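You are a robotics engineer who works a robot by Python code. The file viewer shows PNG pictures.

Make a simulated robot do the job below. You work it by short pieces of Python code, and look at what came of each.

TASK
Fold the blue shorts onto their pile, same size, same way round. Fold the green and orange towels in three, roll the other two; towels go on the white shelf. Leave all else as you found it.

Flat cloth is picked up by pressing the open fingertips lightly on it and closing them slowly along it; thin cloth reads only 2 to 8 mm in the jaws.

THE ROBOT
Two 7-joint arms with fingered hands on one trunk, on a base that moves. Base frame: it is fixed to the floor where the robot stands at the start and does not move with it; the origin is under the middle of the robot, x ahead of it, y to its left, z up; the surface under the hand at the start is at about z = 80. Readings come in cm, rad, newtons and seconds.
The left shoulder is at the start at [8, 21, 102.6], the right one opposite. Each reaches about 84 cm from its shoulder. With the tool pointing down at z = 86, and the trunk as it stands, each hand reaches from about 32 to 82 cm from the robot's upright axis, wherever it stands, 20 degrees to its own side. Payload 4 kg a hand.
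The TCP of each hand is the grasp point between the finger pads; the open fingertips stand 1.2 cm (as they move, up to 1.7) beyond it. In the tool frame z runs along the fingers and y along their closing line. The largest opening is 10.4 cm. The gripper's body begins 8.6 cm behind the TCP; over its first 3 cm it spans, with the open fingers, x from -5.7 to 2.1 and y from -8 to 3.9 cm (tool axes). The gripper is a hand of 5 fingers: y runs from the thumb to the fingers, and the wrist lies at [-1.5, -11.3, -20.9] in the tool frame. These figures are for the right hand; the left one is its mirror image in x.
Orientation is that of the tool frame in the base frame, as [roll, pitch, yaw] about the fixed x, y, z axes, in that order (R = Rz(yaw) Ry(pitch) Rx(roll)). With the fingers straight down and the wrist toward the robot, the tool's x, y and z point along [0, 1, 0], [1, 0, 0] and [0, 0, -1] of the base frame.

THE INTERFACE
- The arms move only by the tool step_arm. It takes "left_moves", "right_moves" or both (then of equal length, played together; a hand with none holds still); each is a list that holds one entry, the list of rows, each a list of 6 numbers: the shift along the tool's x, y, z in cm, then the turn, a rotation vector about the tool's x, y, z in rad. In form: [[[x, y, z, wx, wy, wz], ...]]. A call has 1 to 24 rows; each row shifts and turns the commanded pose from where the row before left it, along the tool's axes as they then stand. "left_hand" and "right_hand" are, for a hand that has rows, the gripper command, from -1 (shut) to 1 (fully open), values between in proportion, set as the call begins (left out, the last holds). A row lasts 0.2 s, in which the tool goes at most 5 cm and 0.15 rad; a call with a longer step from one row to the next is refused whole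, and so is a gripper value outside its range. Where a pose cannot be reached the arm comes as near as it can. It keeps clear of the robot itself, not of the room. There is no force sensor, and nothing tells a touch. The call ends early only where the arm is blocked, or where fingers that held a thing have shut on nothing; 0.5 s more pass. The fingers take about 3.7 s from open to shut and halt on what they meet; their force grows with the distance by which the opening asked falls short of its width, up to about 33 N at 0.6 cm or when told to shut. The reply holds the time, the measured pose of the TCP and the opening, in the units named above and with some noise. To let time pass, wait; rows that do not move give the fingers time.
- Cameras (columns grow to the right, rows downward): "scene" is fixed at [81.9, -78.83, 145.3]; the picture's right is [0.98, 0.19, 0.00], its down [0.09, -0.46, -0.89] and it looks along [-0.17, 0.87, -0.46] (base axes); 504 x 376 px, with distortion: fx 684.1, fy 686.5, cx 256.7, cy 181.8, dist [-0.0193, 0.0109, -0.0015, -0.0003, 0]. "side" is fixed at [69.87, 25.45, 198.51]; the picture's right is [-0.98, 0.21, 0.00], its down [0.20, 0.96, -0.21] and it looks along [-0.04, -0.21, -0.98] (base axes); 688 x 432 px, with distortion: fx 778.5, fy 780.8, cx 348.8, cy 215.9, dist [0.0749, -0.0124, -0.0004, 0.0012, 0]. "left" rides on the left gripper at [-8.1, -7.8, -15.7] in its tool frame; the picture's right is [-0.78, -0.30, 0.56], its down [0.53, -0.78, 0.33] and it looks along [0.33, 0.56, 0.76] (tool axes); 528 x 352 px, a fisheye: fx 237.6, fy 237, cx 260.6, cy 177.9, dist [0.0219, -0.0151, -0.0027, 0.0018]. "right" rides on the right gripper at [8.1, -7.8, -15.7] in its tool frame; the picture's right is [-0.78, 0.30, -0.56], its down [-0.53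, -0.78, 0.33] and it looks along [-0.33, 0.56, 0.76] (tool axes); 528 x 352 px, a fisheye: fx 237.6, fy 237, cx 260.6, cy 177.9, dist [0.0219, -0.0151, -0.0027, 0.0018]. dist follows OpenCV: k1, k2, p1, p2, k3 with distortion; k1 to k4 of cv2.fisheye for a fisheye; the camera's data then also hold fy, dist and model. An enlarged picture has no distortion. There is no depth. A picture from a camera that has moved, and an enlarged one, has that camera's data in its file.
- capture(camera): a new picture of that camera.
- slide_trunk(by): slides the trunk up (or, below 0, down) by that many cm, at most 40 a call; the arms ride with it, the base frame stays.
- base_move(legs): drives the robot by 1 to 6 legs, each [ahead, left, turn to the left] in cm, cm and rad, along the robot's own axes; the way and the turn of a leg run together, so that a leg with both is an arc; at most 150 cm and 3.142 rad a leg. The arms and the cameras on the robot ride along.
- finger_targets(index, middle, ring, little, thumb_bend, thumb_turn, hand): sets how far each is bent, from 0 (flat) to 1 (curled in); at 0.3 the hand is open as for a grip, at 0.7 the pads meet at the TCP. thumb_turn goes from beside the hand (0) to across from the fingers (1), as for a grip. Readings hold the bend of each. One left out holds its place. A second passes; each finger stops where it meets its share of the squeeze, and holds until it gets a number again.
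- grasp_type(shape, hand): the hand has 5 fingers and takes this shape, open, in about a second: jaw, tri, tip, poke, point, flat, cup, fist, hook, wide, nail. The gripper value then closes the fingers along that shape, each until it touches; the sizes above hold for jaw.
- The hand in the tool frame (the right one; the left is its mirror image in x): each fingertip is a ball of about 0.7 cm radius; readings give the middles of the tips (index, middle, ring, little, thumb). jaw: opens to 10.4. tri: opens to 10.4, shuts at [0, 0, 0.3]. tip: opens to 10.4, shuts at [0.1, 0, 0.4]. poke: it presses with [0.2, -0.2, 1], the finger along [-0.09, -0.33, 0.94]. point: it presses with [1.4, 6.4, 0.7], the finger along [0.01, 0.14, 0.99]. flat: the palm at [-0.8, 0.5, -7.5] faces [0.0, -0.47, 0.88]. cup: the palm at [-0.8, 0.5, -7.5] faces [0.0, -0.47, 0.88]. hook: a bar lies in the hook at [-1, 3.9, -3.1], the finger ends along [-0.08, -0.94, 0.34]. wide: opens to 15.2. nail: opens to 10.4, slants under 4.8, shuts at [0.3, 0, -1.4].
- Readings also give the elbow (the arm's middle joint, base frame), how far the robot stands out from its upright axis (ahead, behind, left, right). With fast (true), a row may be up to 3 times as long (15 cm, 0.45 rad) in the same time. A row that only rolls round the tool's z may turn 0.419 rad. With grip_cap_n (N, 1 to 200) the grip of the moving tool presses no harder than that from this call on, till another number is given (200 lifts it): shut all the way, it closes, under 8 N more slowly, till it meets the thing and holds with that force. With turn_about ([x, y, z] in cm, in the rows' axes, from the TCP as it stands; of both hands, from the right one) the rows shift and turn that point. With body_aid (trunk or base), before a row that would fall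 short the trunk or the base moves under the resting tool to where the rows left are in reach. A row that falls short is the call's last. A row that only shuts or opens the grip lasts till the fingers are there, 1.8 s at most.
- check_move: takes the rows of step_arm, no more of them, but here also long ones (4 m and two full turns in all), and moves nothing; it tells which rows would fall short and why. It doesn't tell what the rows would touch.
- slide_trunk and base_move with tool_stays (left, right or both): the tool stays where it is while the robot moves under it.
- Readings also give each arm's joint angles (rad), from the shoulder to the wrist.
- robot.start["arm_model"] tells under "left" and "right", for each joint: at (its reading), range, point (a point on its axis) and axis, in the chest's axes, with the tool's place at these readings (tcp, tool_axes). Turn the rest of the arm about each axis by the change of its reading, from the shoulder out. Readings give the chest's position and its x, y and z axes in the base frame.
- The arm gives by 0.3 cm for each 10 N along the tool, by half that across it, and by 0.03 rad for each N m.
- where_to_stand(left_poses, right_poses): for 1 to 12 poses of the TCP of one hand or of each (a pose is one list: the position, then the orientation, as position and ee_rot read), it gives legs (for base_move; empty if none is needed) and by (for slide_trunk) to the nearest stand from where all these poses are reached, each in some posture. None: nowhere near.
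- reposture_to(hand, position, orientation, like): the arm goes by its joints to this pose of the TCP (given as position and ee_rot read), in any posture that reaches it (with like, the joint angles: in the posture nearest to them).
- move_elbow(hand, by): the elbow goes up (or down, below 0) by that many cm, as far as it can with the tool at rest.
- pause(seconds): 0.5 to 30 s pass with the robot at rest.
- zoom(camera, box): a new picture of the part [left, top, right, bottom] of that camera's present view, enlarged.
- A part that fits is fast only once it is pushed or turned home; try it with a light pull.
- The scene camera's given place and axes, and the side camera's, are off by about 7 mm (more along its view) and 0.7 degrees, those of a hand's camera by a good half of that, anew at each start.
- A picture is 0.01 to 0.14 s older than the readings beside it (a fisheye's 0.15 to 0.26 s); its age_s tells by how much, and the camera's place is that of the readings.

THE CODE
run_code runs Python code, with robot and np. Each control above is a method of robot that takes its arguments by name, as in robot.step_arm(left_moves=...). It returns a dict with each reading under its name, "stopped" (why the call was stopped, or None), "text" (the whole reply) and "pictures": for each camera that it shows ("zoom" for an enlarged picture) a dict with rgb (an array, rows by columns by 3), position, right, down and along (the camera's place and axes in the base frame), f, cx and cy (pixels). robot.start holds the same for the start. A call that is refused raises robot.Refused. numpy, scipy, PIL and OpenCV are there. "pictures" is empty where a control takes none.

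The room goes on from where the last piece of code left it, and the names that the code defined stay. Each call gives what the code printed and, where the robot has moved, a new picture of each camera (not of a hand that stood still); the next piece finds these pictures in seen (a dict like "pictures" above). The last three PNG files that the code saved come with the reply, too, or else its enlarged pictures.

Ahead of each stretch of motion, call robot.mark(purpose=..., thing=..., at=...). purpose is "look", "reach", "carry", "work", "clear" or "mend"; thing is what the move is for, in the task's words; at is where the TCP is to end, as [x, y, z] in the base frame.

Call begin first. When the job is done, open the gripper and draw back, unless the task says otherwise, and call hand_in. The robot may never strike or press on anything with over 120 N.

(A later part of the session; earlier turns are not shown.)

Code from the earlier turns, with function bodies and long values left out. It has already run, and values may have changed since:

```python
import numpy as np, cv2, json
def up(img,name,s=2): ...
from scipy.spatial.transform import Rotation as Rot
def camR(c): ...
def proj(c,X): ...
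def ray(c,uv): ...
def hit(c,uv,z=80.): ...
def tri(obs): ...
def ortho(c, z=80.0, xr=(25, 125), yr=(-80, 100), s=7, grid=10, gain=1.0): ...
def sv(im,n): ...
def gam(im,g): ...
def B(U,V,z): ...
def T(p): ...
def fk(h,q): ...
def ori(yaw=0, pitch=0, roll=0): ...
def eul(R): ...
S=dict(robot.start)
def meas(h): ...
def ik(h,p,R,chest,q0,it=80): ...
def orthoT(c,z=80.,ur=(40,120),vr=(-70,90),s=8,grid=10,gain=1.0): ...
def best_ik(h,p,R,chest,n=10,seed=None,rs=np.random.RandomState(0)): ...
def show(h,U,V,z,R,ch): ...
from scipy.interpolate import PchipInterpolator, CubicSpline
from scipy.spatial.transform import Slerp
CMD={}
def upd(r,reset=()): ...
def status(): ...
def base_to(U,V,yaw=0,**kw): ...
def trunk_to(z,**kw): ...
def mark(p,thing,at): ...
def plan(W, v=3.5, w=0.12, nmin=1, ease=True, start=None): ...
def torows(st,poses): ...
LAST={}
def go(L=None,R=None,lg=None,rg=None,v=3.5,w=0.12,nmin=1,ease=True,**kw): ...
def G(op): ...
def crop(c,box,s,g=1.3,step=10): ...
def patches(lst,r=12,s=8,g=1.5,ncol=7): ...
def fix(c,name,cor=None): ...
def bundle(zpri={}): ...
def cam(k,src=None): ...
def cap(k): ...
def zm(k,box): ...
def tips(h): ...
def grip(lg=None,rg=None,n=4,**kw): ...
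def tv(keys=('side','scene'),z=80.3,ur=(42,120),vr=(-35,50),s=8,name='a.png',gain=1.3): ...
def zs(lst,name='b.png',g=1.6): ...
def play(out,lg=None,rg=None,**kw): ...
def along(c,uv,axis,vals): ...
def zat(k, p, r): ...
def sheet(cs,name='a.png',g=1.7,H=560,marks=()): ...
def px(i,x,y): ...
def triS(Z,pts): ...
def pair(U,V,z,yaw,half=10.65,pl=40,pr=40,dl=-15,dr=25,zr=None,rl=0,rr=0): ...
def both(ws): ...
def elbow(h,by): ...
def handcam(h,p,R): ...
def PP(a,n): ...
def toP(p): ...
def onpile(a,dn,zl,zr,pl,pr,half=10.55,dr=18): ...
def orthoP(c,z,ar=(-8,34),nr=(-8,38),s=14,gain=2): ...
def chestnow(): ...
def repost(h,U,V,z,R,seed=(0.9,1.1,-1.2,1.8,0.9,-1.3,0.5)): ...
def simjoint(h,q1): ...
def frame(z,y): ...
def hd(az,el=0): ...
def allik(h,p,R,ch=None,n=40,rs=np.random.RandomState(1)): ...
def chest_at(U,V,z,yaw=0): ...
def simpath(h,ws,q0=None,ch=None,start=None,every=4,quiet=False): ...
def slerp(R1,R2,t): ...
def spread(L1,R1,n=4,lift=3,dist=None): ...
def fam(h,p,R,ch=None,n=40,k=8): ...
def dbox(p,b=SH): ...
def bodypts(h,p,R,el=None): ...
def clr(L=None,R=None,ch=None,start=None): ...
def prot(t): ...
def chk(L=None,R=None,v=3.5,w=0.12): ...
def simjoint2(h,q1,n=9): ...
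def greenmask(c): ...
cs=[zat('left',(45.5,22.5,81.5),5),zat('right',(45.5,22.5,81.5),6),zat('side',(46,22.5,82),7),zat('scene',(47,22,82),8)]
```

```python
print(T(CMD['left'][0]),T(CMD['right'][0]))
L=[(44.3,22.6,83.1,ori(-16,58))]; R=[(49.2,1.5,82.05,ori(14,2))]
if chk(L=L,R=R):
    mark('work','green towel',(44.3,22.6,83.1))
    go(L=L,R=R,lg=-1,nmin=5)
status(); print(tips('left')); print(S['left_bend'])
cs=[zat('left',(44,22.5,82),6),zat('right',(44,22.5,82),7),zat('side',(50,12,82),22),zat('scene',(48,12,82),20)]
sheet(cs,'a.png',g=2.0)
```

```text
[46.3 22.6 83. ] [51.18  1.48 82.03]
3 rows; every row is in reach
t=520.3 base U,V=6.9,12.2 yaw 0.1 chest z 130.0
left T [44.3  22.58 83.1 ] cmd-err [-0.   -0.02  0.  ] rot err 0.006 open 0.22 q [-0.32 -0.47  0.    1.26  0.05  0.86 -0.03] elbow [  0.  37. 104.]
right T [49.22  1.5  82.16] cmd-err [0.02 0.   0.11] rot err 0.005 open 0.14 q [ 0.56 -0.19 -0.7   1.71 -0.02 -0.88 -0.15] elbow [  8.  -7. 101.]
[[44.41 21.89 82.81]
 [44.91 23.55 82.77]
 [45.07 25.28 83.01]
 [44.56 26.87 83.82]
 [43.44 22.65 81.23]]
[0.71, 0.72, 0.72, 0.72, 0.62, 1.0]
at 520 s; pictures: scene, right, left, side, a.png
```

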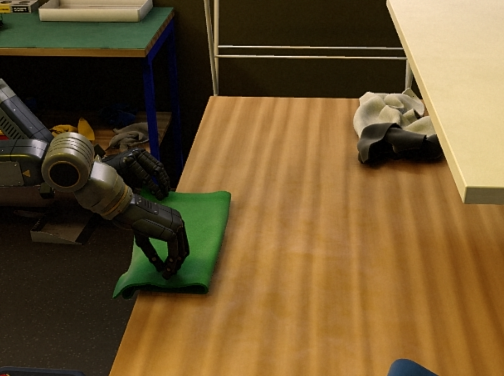

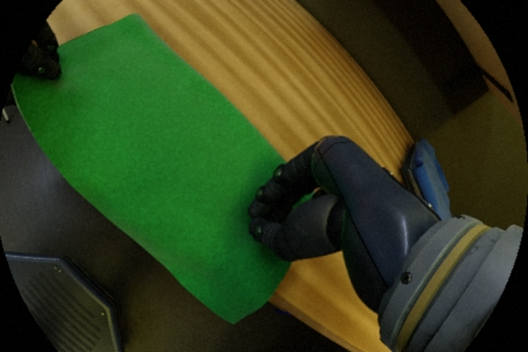

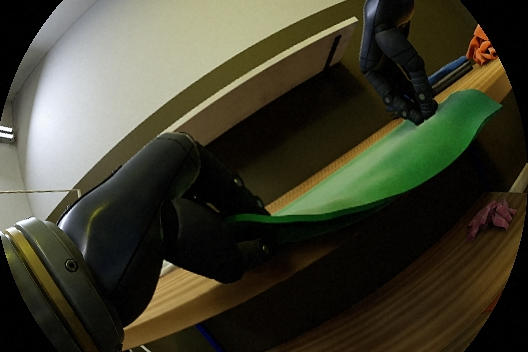

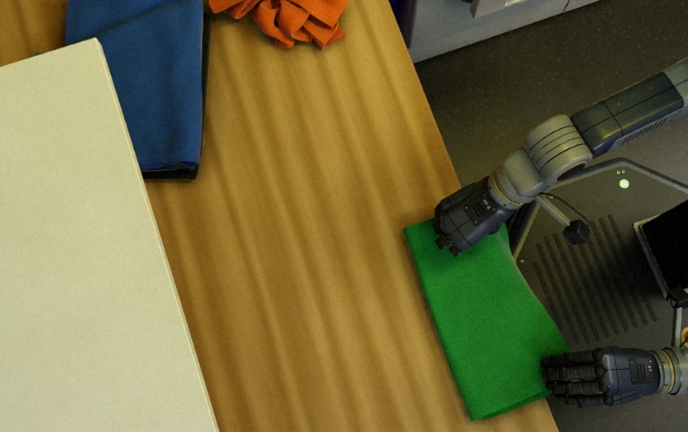

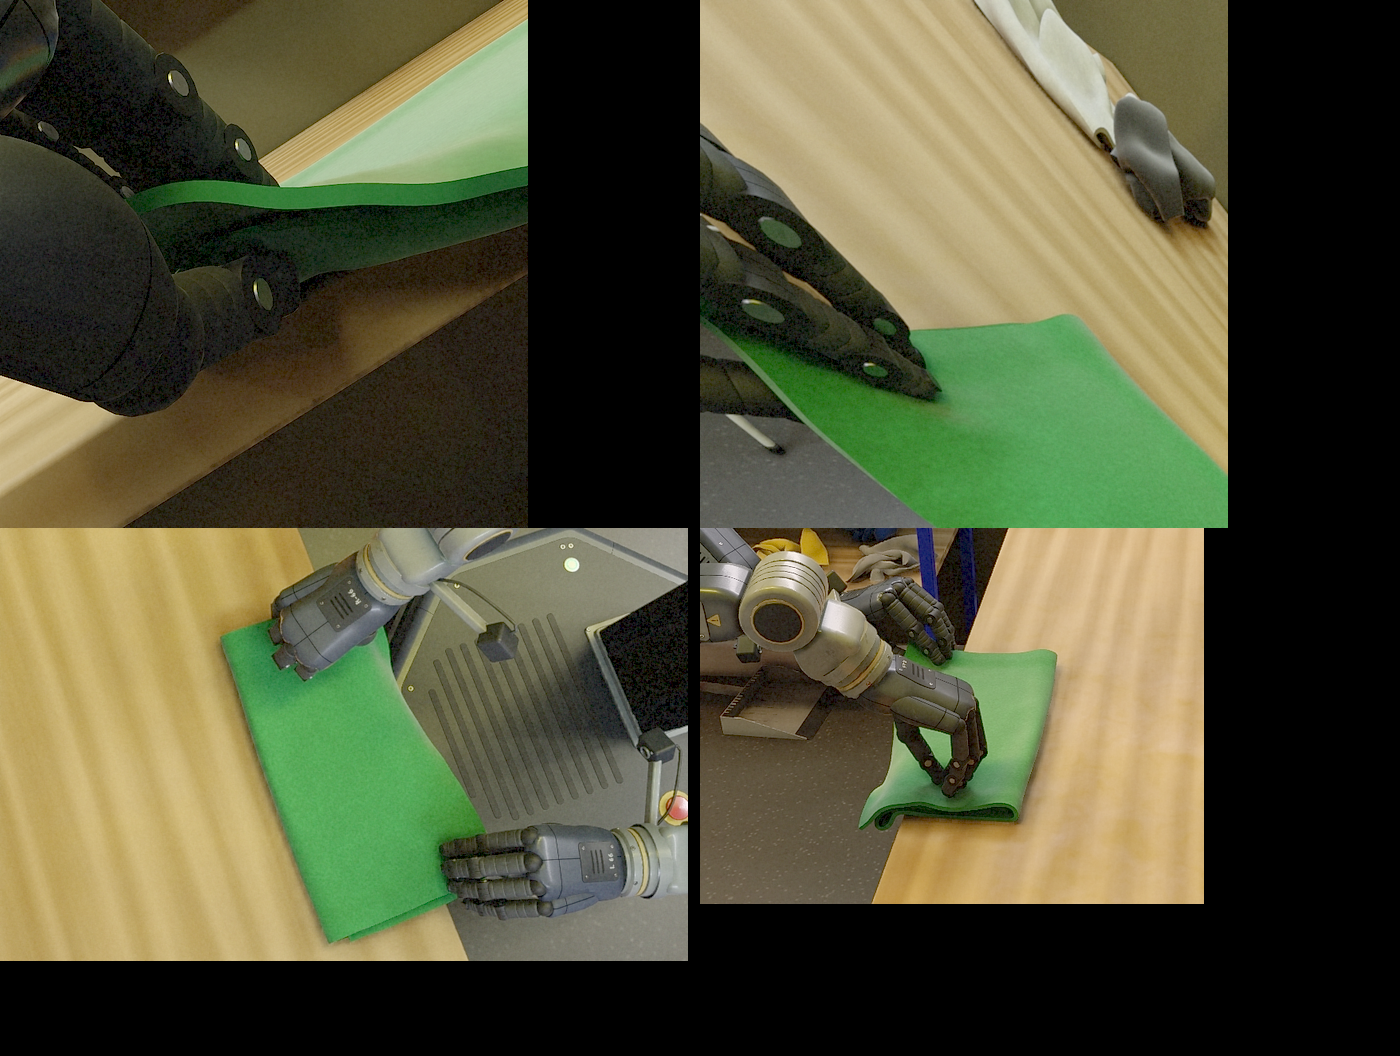

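```python
status()
Z=[zat('scene',(46,-2,81),8),zat('side',(45,0,81),9),zat('left',(44,0,81),9),zat('right',(44,0,81),9)]
sheet(Z,'a.png',g=2.0)
```

```text
t=520.3 base U,V=6.9,12.2 yaw 0.1 chest z 130.0
left T [44.3  22.58 83.1 ] cmd-err [-0.   -0.02  0.  ] rot err 0.006 open 0.22 q [-0.32 -0.47  0.    1.26  0.05  0.86 -0.03] elbow [  0.  37. 104.]
right T [49.22  1.5  82.16] cmd-err [0.02 0.   0.11] rot err 0.005 open 0.14 q [ 0.56 -0.19 -0.7   1.71 -0.02 -0.88 -0.15] elbow [  8.  -7. 101.]
at 520 s; pictures: a.png
```

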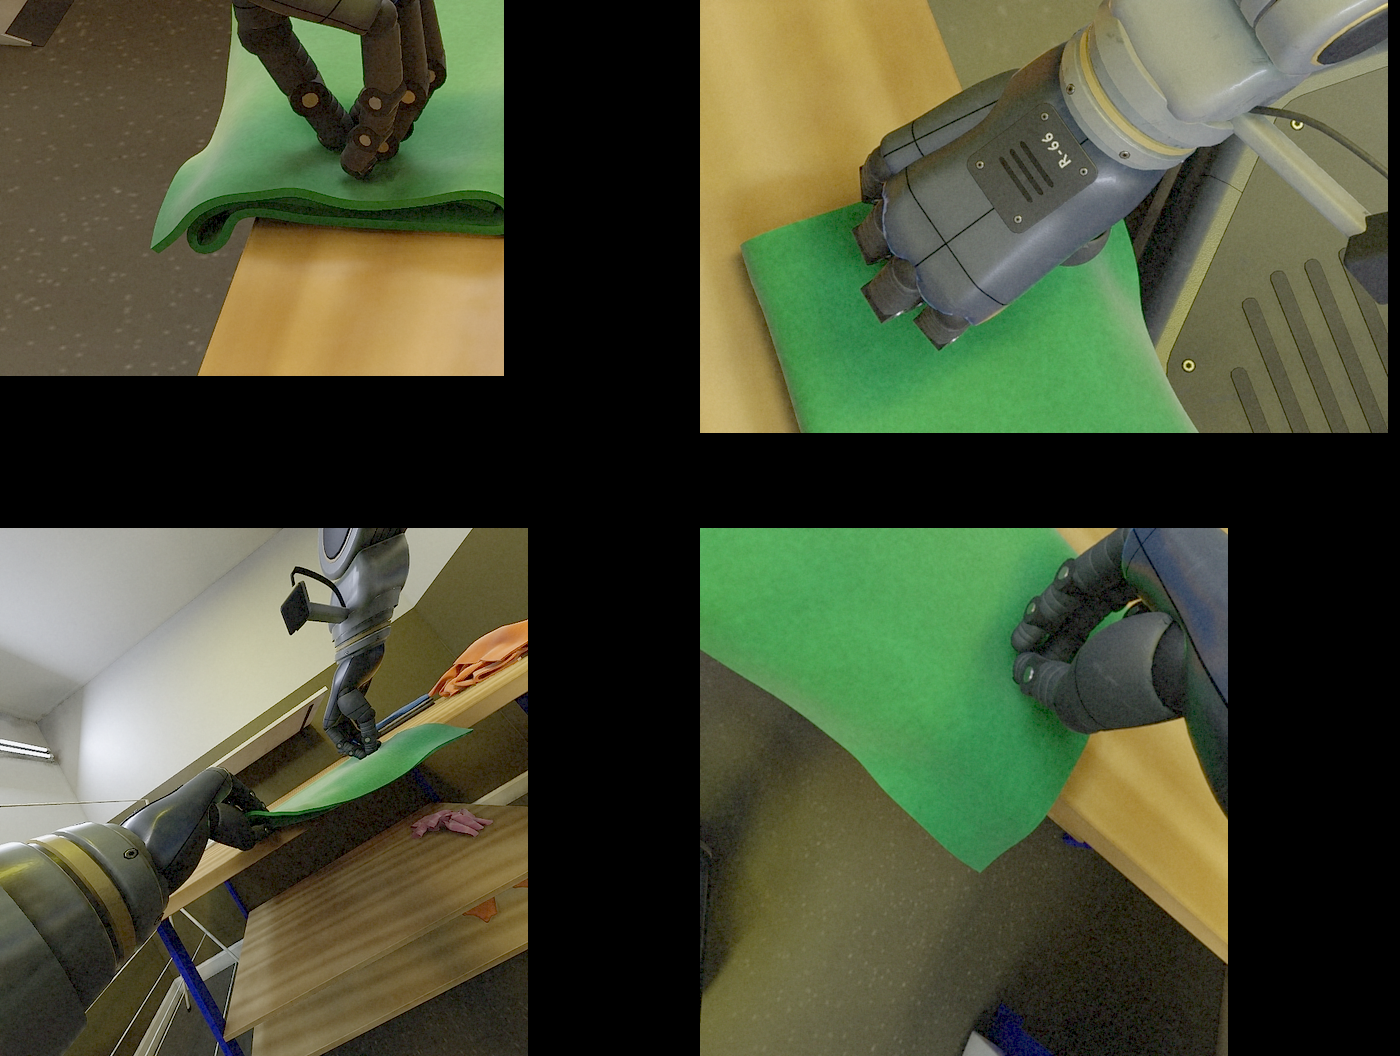

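```python
print('corner',triS(Z,{0:(152,247),2:(473,730),3:(980,871)}))
for nm,uv in dict(bulb_low=(203,253),bulb_out=(187,236),edge=(254,219),bulb_in=(230,228)).items(): print(nm,along(Z[0],uv,1,[-3]))
print(np.array(S['right_joint angles']))
Ro=ori(16,58)
print(T(B(0,0,0)+Ro@np.array([0,-6,0.2]))-T(B(0,0,0)), T(B(0,0,0)+Ro@np.array([0,6,0.3]))-T(B(0,0,0)))
```

```text
corner (array([41.5, -3. , 78.5]), [0.19, 0.32, 0.15])
bulb_low [[43.9 -3.  78.4]]
bulb_out [[43.3 -3.  79.2]]
edge [[46.2 -3.  80.2]]
bulb_in [[45.1 -3.  79.7]]
[ 0.56 -0.19 -0.7   1.71 -0.02 -0.89 -0.15]
[-2.89 -0.83 -5.19] [3.3  0.95 4.93]
at 520 s; pictures: none, as the robot has not moved
```

```python
R=[(48.6,1.4,85.5,ori(14,8)),(44,0.8,89,ori(15,30)),(41.5,0.5,85.5,ori(16,48)),(42,0.5,81.2,ori(16,55)),(44.5,0.7,79.8,ori(16,58)),(47.6,1.2,79.7,ori(16,58))]
print(simpath('right',R,every=2)[1:])
ok=chk(R=R); print(ok)
```

```text
[49.  1. 84.] [ 0.56 -0.22 -0.69  1.76 -0.02 -0.88 -0.18] e0.0 elbow [  7.  -6. 101.]
  [47.  1. 87.] [ 0.49 -0.43 -0.51  1.92  0.14 -0.66 -0.44] e0.0 elbow [  1.  -4. 104.]
  [44.  1. 89.] [ 0.12 -0.61 -0.2   1.95  0.57 -0.28 -0.74] e0.0 elbow [ -4.  -8. 107.]
  [42.  1. 87.] [-0.6  -0.69  0.06  1.77  0.82  0.37 -0.68] e0.0 elbow [ -3. -21. 108.]
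  [42.  0. 83.] [-0.86 -0.57  0.09  1.36  0.68  0.87 -0.42] e0.0 elbow [  3. -23. 106.]
  [46.  1. 80.] [-0.98 -0.37  0.25  1.06  0.56  1.   -0.27] e0.0 elbow [  7. -20. 103.]
  [48.  1. 80.] [-1.   -0.34  0.31  1.04  0.53  0.97 -0.25] e0.0 elbow [  8. -19. 102.]
(np.float64(0.46342247862482955), np.float64(0.017106212460955006))
12 rows; every row is in reach
True
at 520 s; pictures: scene, side
```

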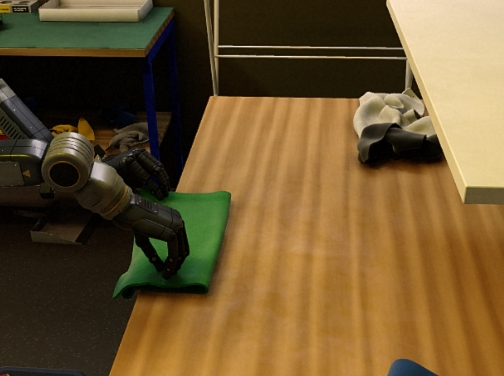

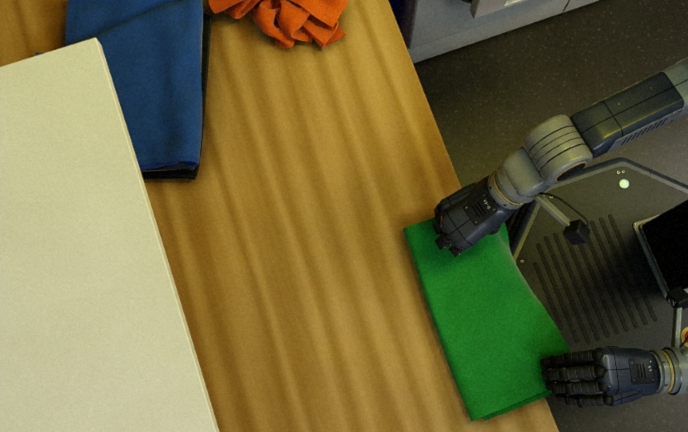

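```python
mark('reach','green towel',(47.6,1.2,79.7))
go(R=[(48.8,1.4,84.5,ori(14,5))],nmin=2)
go(R=[(44,0.8,88.5,ori(15,30)),(41.3,0.5,85.5,ori(16,48)),(41.3,0.5,81.0,ori(16,55))],rg=1,nmin=17)
status(); print(tips('right'))
Z=[zat('scene',(44,-2,81),12),zat('side',(48,8,81),20),cap('left'),cap('right')]
sheet(Z,'a.png',g=2.0)
```

```text
t=525.2 base U,V=6.9,12.2 yaw 0.1 chest z 130.0
left T [44.28 22.54 83.1 ] cmd-err [-0.02 -0.06  0.  ] rot err 0.005 open 0.17 q [-0.32 -0.47  0.    1.26  0.05  0.86 -0.03] elbow [  0.  37. 104.]
right T [41.29  0.51 80.98] cmd-err [-0.01  0.01 -0.02] rot err 0.003 open 9.69 q [-0.86 -0.53  0.08  1.24  0.63  0.98 -0.36] elbow [  3. -22. 105.]
[[44.43  2.04 85.14]
 [45.12  0.51 85.64]
 [45.31 -1.24 85.74]
 [44.2  -3.07 86.78]
 [38.15 -0.39 76.13]]
at 527 s; pictures: scene, right, side, a.png
```

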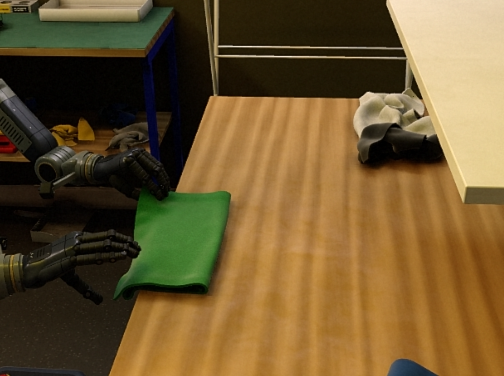

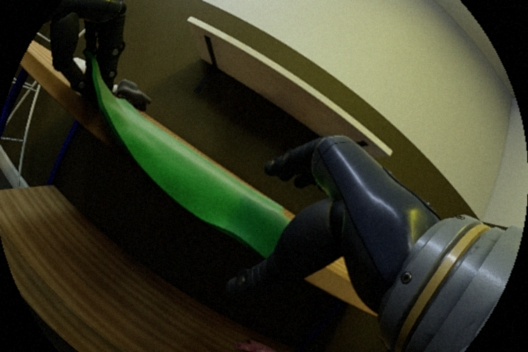

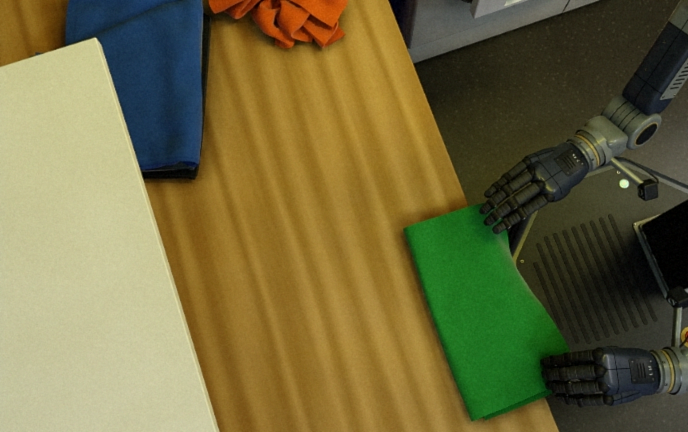

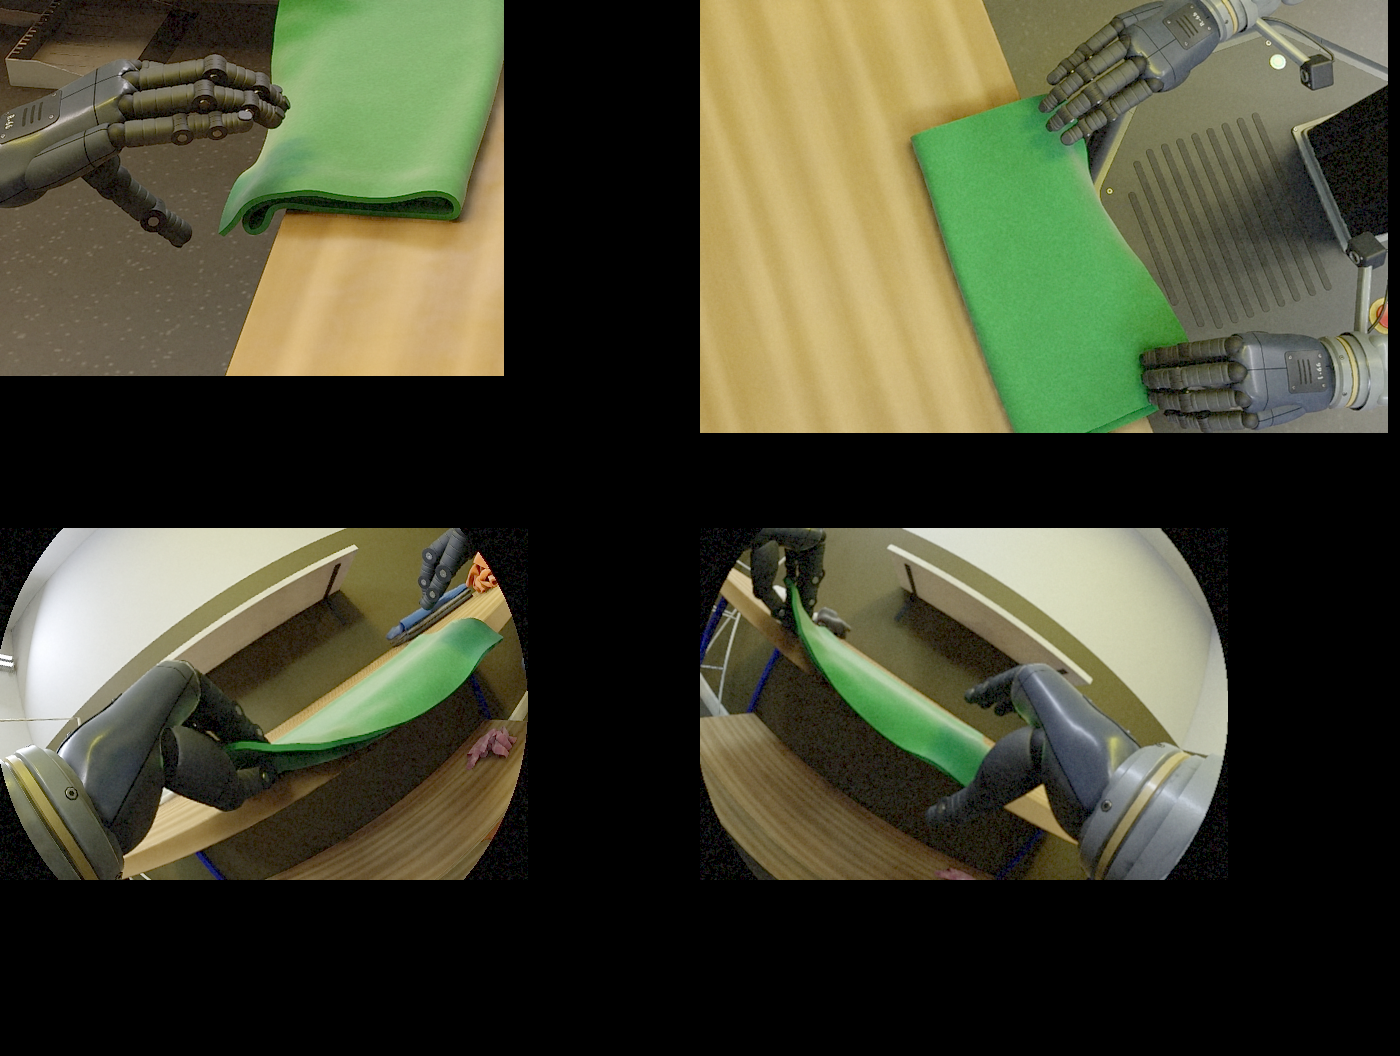

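```python
R=[(44.5,0.8,79.7,ori(16,58)),(48.0,1.4,79.6,ori(16,59))]
if chk(R=R):
    go(R=R,nmin=5)
status(); print(tips('right'))
Z=[zat('scene',(45,-2,80),9),zat('right',(44,0,79),7)]
sheet(Z,'a.png',g=2.2)
```

```text
4 rows; every row is in reach
t=530.4 base U,V=6.9,12.2 yaw 0.1 chest z 130.0
left T [44.29 22.56 83.08] cmd-err [-0.01 -0.04 -0.02] rot err 0.006 open 0.17 q [-0.32 -0.47  0.    1.26  0.05  0.86 -0.03] elbow [  0.  37. 104.]
right T [47.96  1.47 79.6 ] cmd-err [-0.04  0.07  0.  ] rot err 0.003 open 9.69 q [-0.96 -0.31  0.31  1.01  0.48  1.   -0.21] elbow [  8. -18. 102.]
[[50.9   2.85 84.16]
 [51.47  1.36 84.51]
 [51.64 -0.39 84.58]
 [50.47 -2.25 85.5 ]
 [45.16  0.67 74.52]]
at 531 s; pictures: scene, right, side, a.png
```

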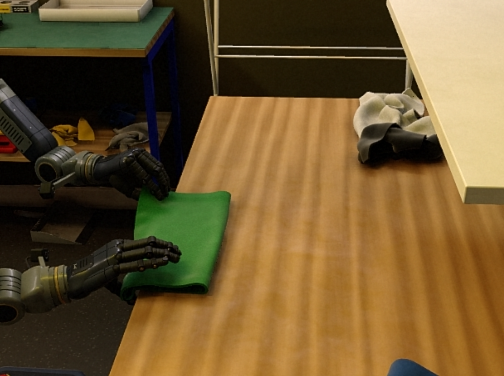

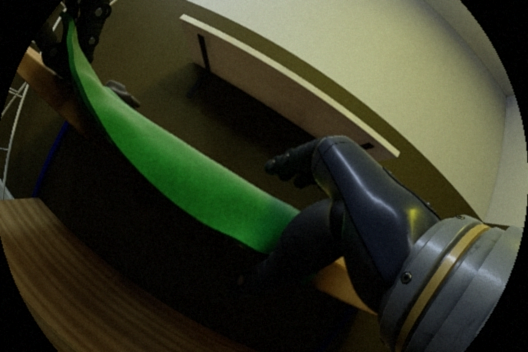

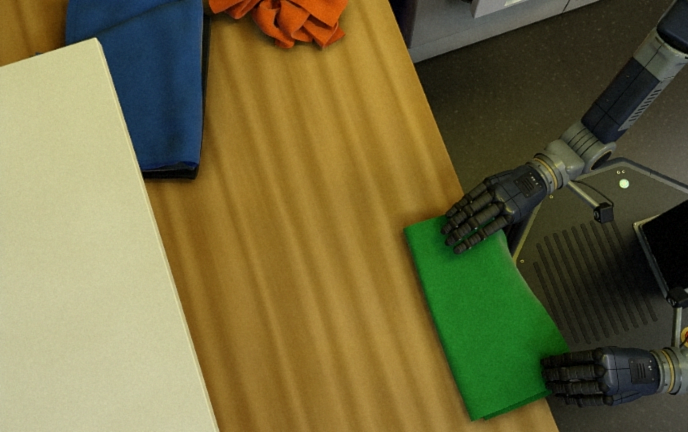

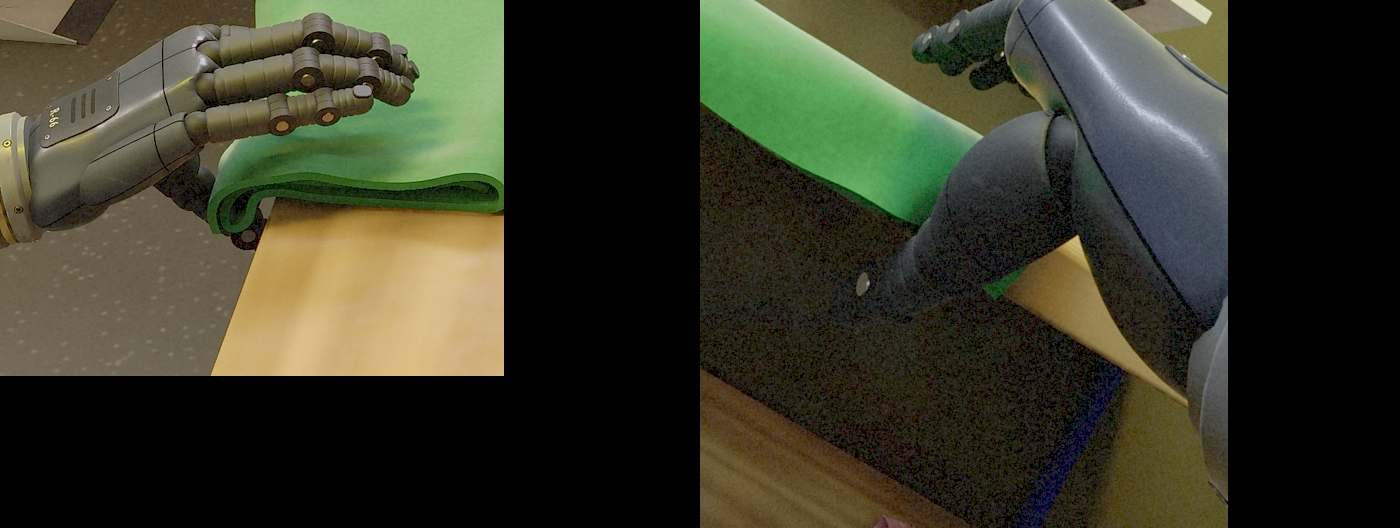

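```python
def keyrows(keys):
    # keys: list of (row,U,V,z,R); first is row 0
    rs=[k[0] for k in keys]; f=PchipInterpolator(rs,np.array([k[1:4] for k in keys])); sl=Slerp(rs,Rot.from_matrix([k[4] for k in keys]))
    return [(B(*f(i)),sl(i).as_matrix()) for i in range(1,rs[-1]+1)]
out={'right':keyrows([(0,48.0,1.4,79.6,ori(16,59)),(3,46.7,1.2,80.8,ori(16,59)),(6,45.8,1.0,81.7,ori(16,58)),(13,45.2,0.9,82.0,ori(16,58)),(19,45.0,0.9,82.4,ori(16,58))])}
play(out,None,-1,grip_cap_n=22)
status(); print(tips('right'),S['right_bend'])
Z=[zat('scene',(45,-2,80),9),zat('right',(44,0,81),7),zat('side',(48,10,81),20),cap('left')]
sheet(Z,'a.png',g=2.2)
```

```text
t=537.7 base U,V=6.9,12.2 yaw 0.1 chest z 130.0
left T [44.28 22.54 83.1 ] cmd-err [-0.02 -0.06  0.  ] rot err 0.005 open 0.17 q [-0.32 -0.47  0.    1.26  0.05  0.86 -0.03] elbow [  0.  37. 104.]
right T [44.97  0.88 82.41] cmd-err [-0.03 -0.02  0.01] rot err 0.005 open 2.58 q [-0.9  -0.46  0.18  1.22  0.58  0.95 -0.31] elbow [  5. -21. 104.]
[[47.87  2.31 86.63]
 [46.04  0.05 82.49]
 [46.55 -1.53 83.46]
 [45.91 -3.43 84.01]
 [44.62  0.83 81.28]] [0.34, 0.7, 0.65, 0.67, 0.67, 1.0]
at 538 s; pictures: scene, right, side, a.png
```

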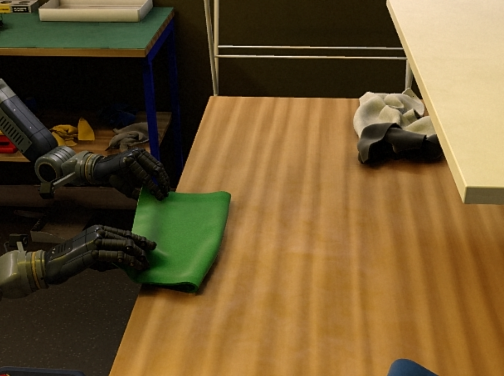

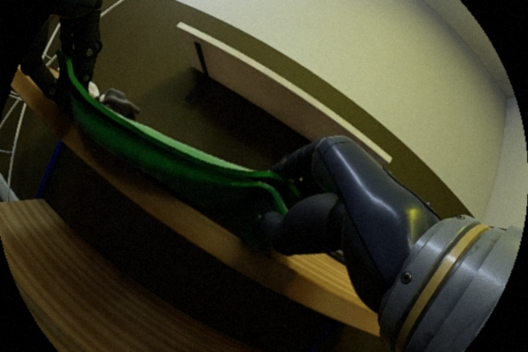

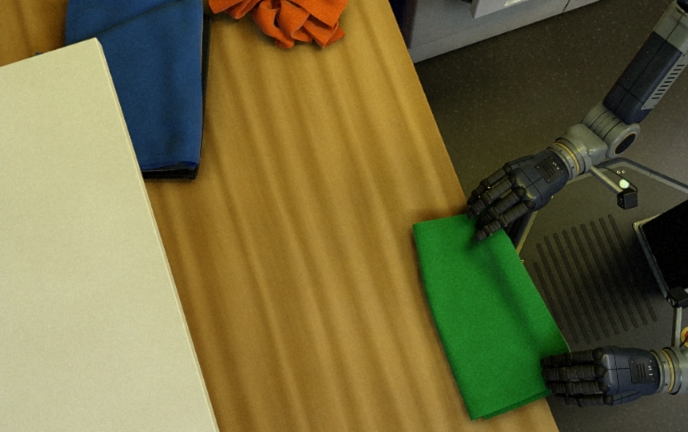

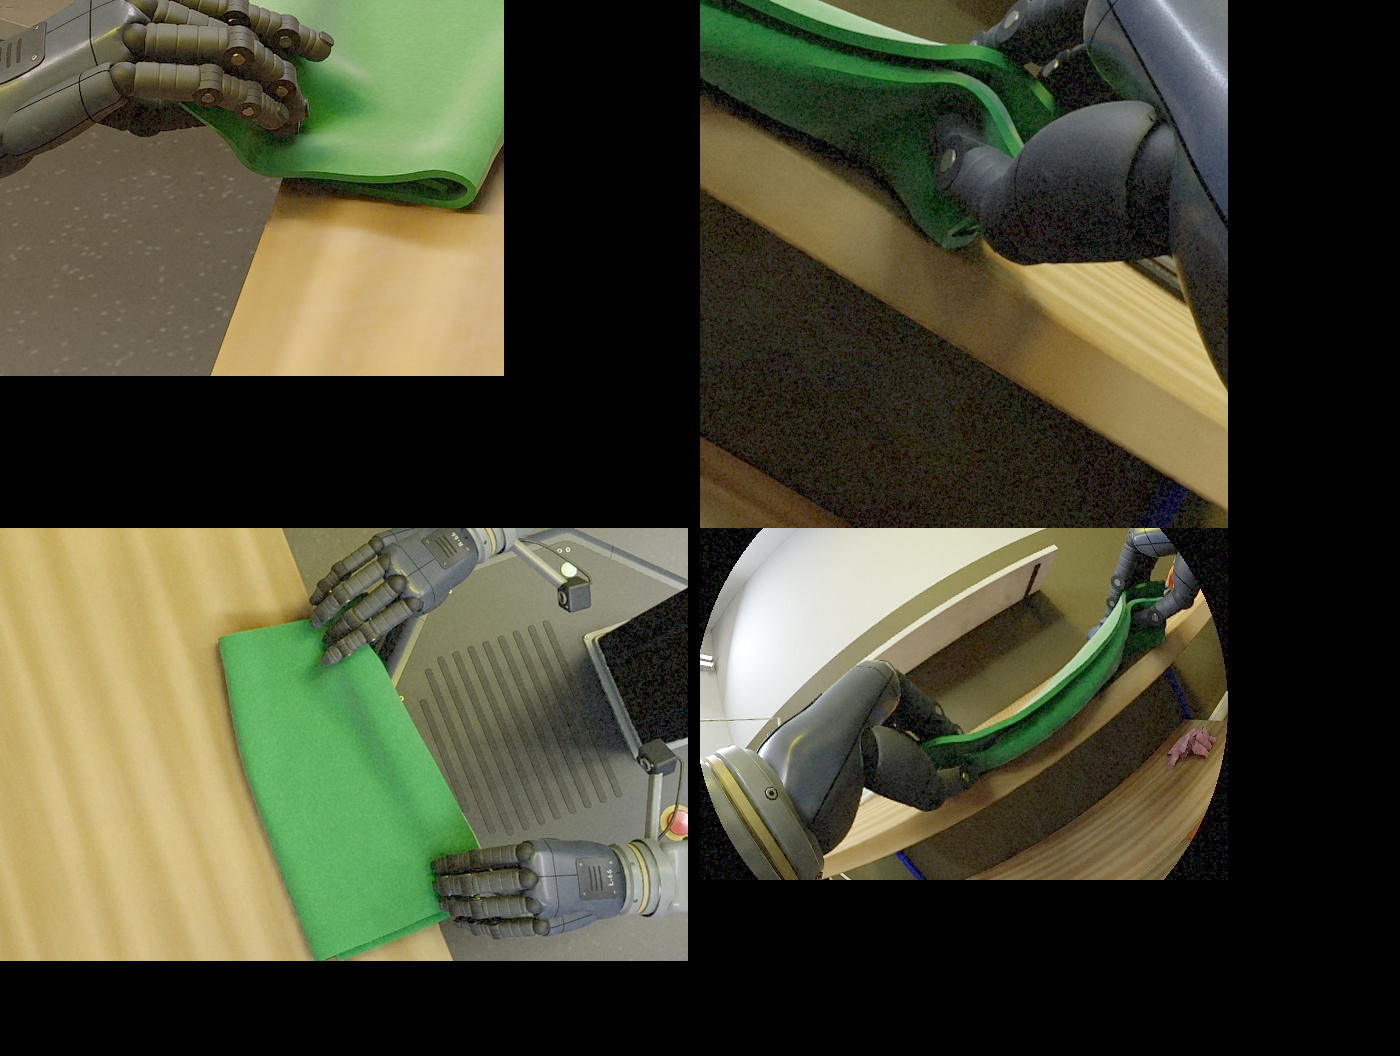

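```python
mark('carry','green towel',(104,1,118))
L=[(45.5,22.6,86.5,ori(-16,54))]; R=[(46.0,0.9,86.0,ori(16,54))]
if chk(L=L,R=R): go(L=L,R=R,rg=-1,nmin=8)
status(); print(tips('right'),S['right_bend'],S['left_bend'])
Z=[zat('scene',(47,5,83),14),zat('right',(45,0,85),7),zat('side',(48,10,84),20),zat('left',(45,22,85),7)]
sheet(Z,'a.png',g=2.2)
```

```text
3 rows; every row is in reach
t=540.3 base U,V=6.9,12.2 yaw 0.1 chest z 130.0
left T [45.47 22.57 86.46] cmd-err [-0.03 -0.03 -0.04] rot err 0.004 open 0.17 q [-0.32 -0.53  0.02  1.48  0.04  0.64 -0.02] elbow [ -1.  38. 105.]
right T [45.99  0.94 86.07] cmd-err [-0.01  0.04  0.07] rot err 0.007 open 2.41 q [-0.84 -0.54  0.19  1.46  0.63  0.73 -0.4 ] elbow [  3. -22. 105.]
[[48.47  2.28 88.81]
 [47.13  0.37 86.14]
 [48.09 -1.31 87.79]
 [47.53 -3.11 88.69]
 [45.83  1.87 86.91]] [0.43, 0.68, 0.59, 0.58, 0.79, 0.99] [0.71, 0.72, 0.72, 0.72, 0.62, 1.0]
at 540 s; pictures: scene, right, left, side, a.png
```

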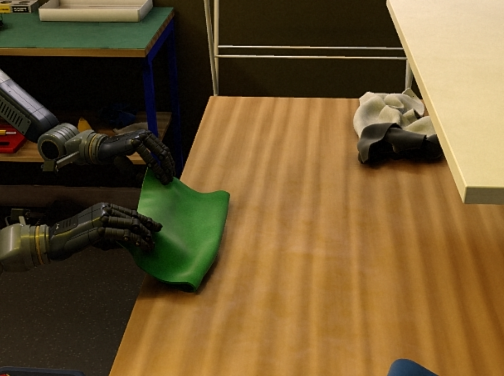

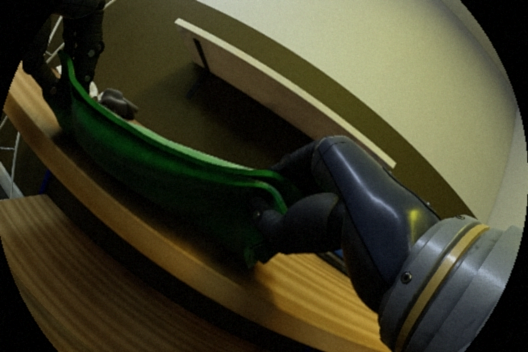

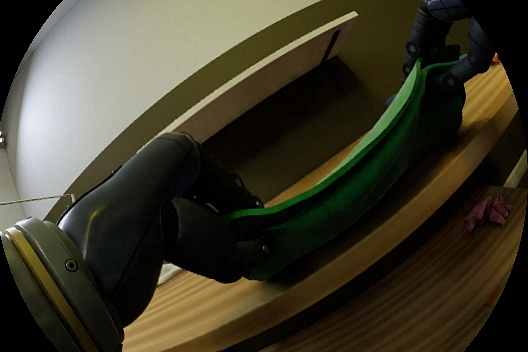

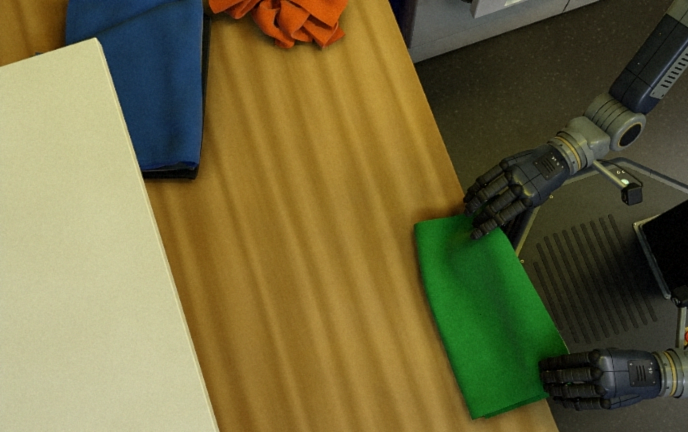

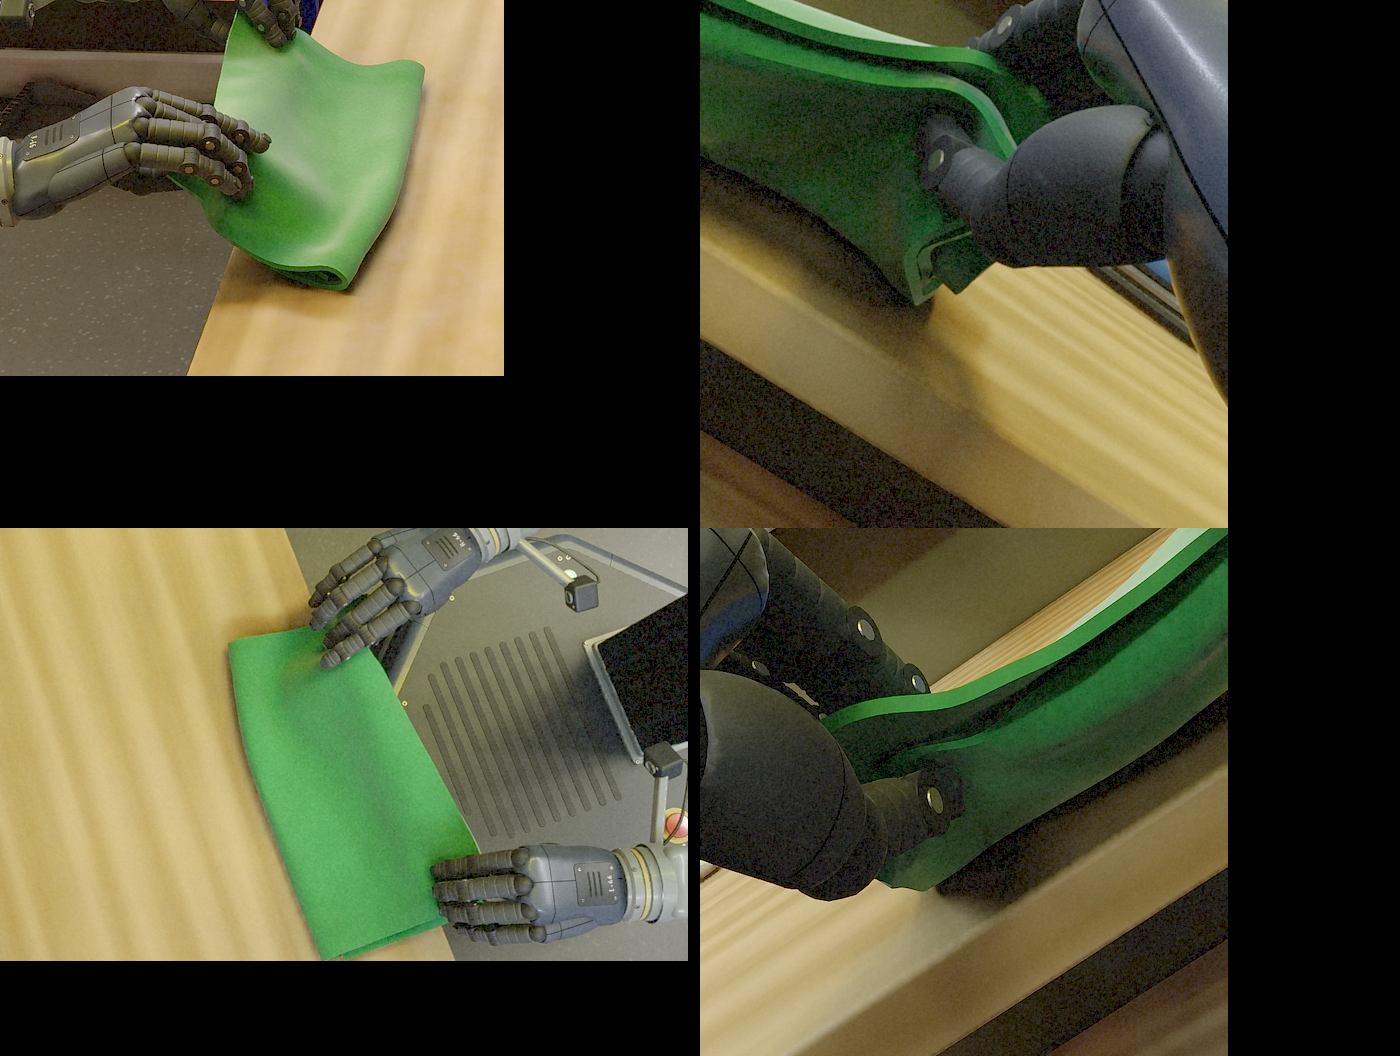

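```python
L=[(51,22.6,94,ori(-16,48)),(57,22.6,106,ori(-16,45)),(62,22.6,121,ori(-16,50))]; R=[(51.8,0.9,93.7,ori(16,48)),(57.8,0.9,106,ori(16,45)),(62.8,0.9,121,ori(16,50))]
qL,mm,me=simpath('left',L,every=3); print(mm,me)
qR,mm,me=simpath('right',R,every=3); print(mm,me)
ch=chest_at(32,29,142); dV=29-12.2
for h,q,V0,yw,du in (('left',qL,22.6,-16,0),('right',qR,0.9,16,0.8)):
    st=(B(62+25.1+du,V0+dV,133),ori(yw,50))
    ws=[(103+du,V0+dV,132,ori(yw,55)),(111+du,V0+dV,128,ori(yw,55)),(107+du,V0+dV,122,ori(yw,52)),(102+du,V0+dV,118.3,ori(yw,48))]
    print(h,simpath(h,ws,q0=q,ch=ch,start=st,every=3)[1:])
```

```text
  [46. 23. 88.] [-0.34 -0.52  0.05  1.54  0.04  0.55 -0.01] e0.0 elbow [ -1.  38. 105.]
  [52. 23. 95.] [-0.46 -0.44  0.19  1.85  0.02  0.06  0.06] e0.0 elbow [  1.  39. 104.]
  [ 56.  23. 104.] [-0.77 -0.24  0.55  2.04  0.17 -0.39 -0.04] e0.0 elbow [  7.  38. 101.]
  [ 60.  23. 114.] [-0.78  0.12  0.73  2.11  0.31 -0.77 -0.33] e0.0 elbow [ 15.  30. 100.]
  [ 62.  23. 121.] [-0.69  0.44  0.71  2.11  0.26 -1.02 -0.44] e0.0 elbow [ 22.  24. 102.]
0.4486772924485929 0.019021238805862036
  [47.  1. 87.] [-0.83 -0.53  0.22  1.52  0.64  0.63 -0.43] e0.0 elbow [  3. -22. 105.]
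  [53.  1. 95.] [-0.59 -0.42  0.27  1.82  0.75  0.08 -0.63] e0.0 elbow [  2. -17. 103.]
  [ 57.   1. 104.] [-0.07 -0.18 -0.05  2.01  0.4  -0.43 -0.4 ] e0.0 elbow [  7. -10. 101.]
  [ 61.   1. 114.] [-0.04  0.11 -0.07  2.09  0.26 -0.74 -0.2 ] e0.0 elbow [ 16.  -9. 100.]
  [ 63.   1. 121.] [-0.04  0.37 -0.06  2.08  0.23 -0.94 -0.12] e0.0 elbow [ 23.  -9. 101.]
0.47529395273694286 0.012707827156985952
  [ 89.  39. 133.] [-0.67  0.47  0.7   2.05  0.28 -0.99 -0.47] e0.0 elbow [ 48.  41. 115.]
  [ 98.  39. 133.] [-0.53  0.66  0.66  1.68  0.39 -0.8  -0.67] e0.0 elbow [ 54.  40. 117.]
  [108.  39. 130.] [-0.35  0.85  0.57  1.18  0.6  -0.57 -0.95] e0.0 elbow [ 59.  41. 121.]
  [108.  39. 123.] [-0.33  0.75  0.54  1.11  0.78 -0.48 -1.1 ] e0.0 elbow [ 57.  42. 119.]
  [102.  39. 118.] [-0.44  0.54  0.6   1.34  0.68 -0.53 -0.95] e0.0 elbow [ 52.  42. 116.]
left (np.float64(0.5107148974962032), np.float64(0.013815461494667931))
  [ 89.  18. 133.] [-0.04  0.4  -0.06  2.02  0.24 -0.91 -0.13] e0.0 elbow [ 49.   8. 114.]
  [ 99.  18. 133.] [-0.02  0.58 -0.07  1.65  0.34 -0.67 -0.23] e0.0 elbow [ 54.   7. 116.]
  [109.  18. 130.] [ 0.03  0.82 -0.16  1.14  0.57 -0.38 -0.42] e0.0 elbow [ 60.   6. 120.]
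  [109.  18. 123.] [ 0.09  0.74 -0.26  1.07  0.72 -0.26 -0.53] e0.0 elbow [ 58.   5. 118.]
  [103.  18. 118.] [ 0.06  0.51 -0.18  1.3   0.56 -0.36 -0.45] e0.0 elbow [ 52.   6. 115.]
right (np.float64(0.5425401854790595), np.float64(0.019335415112918693))
at 540 s; pictures: none, as the robot has not moved
```

```python
mark('carry','green towel',(102.5,17.7,118.3))
if clr(L,R)>2 and chk(L=L,R=R):
    go(L=L,R=R,v=2.8)
status(); print(S['right_bend'],S['left_bend'])
Z=[zat('scene',(62,8,114),16),cap('right'),zat('side',(62,10,118),20),cap('left')]
sheet(Z,'a.png',g=2.0)
```

```text
left shelf clr [44.  41.4 38.4 35.7 33.2 31.  29.1 27.6 26.5 25.8 25.5 25.7 26. ] min 25.5 | table clr min 11.3
right shelf clr [43.7 40.9 37.8 35.  32.5 30.2 28.3 26.8 25.7 25.  24.8 25.  25.3] min 24.8 | table clr min 10.9
13 rows; every row is in reach
t=544.0 base U,V=6.9,12.2 yaw 0.1 chest z 130.0
left T [ 62.02  22.57 120.95] cmd-err [ 0.02 -0.03 -0.05] rot err 0.004 open 0.17 q [-0.64  0.4   0.63  2.13  0.24 -1.01 -0.38] elbow [ 22.  26. 102.]
right T [ 62.84   0.82 121.01] cmd-err [ 0.04 -0.08  0.01] rot err 0.004 open 2.38 q [-0.02  0.37 -0.07  2.1   0.23 -0.96 -0.12] elbow [ 23.  -9. 101.]
[0.43, 0.68, 0.59, 0.58, 0.79, 0.99] [0.71, 0.72, 0.72, 0.72, 0.59, 1.0]
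at 545 s; pictures: scene, right, left, side, a.png
```

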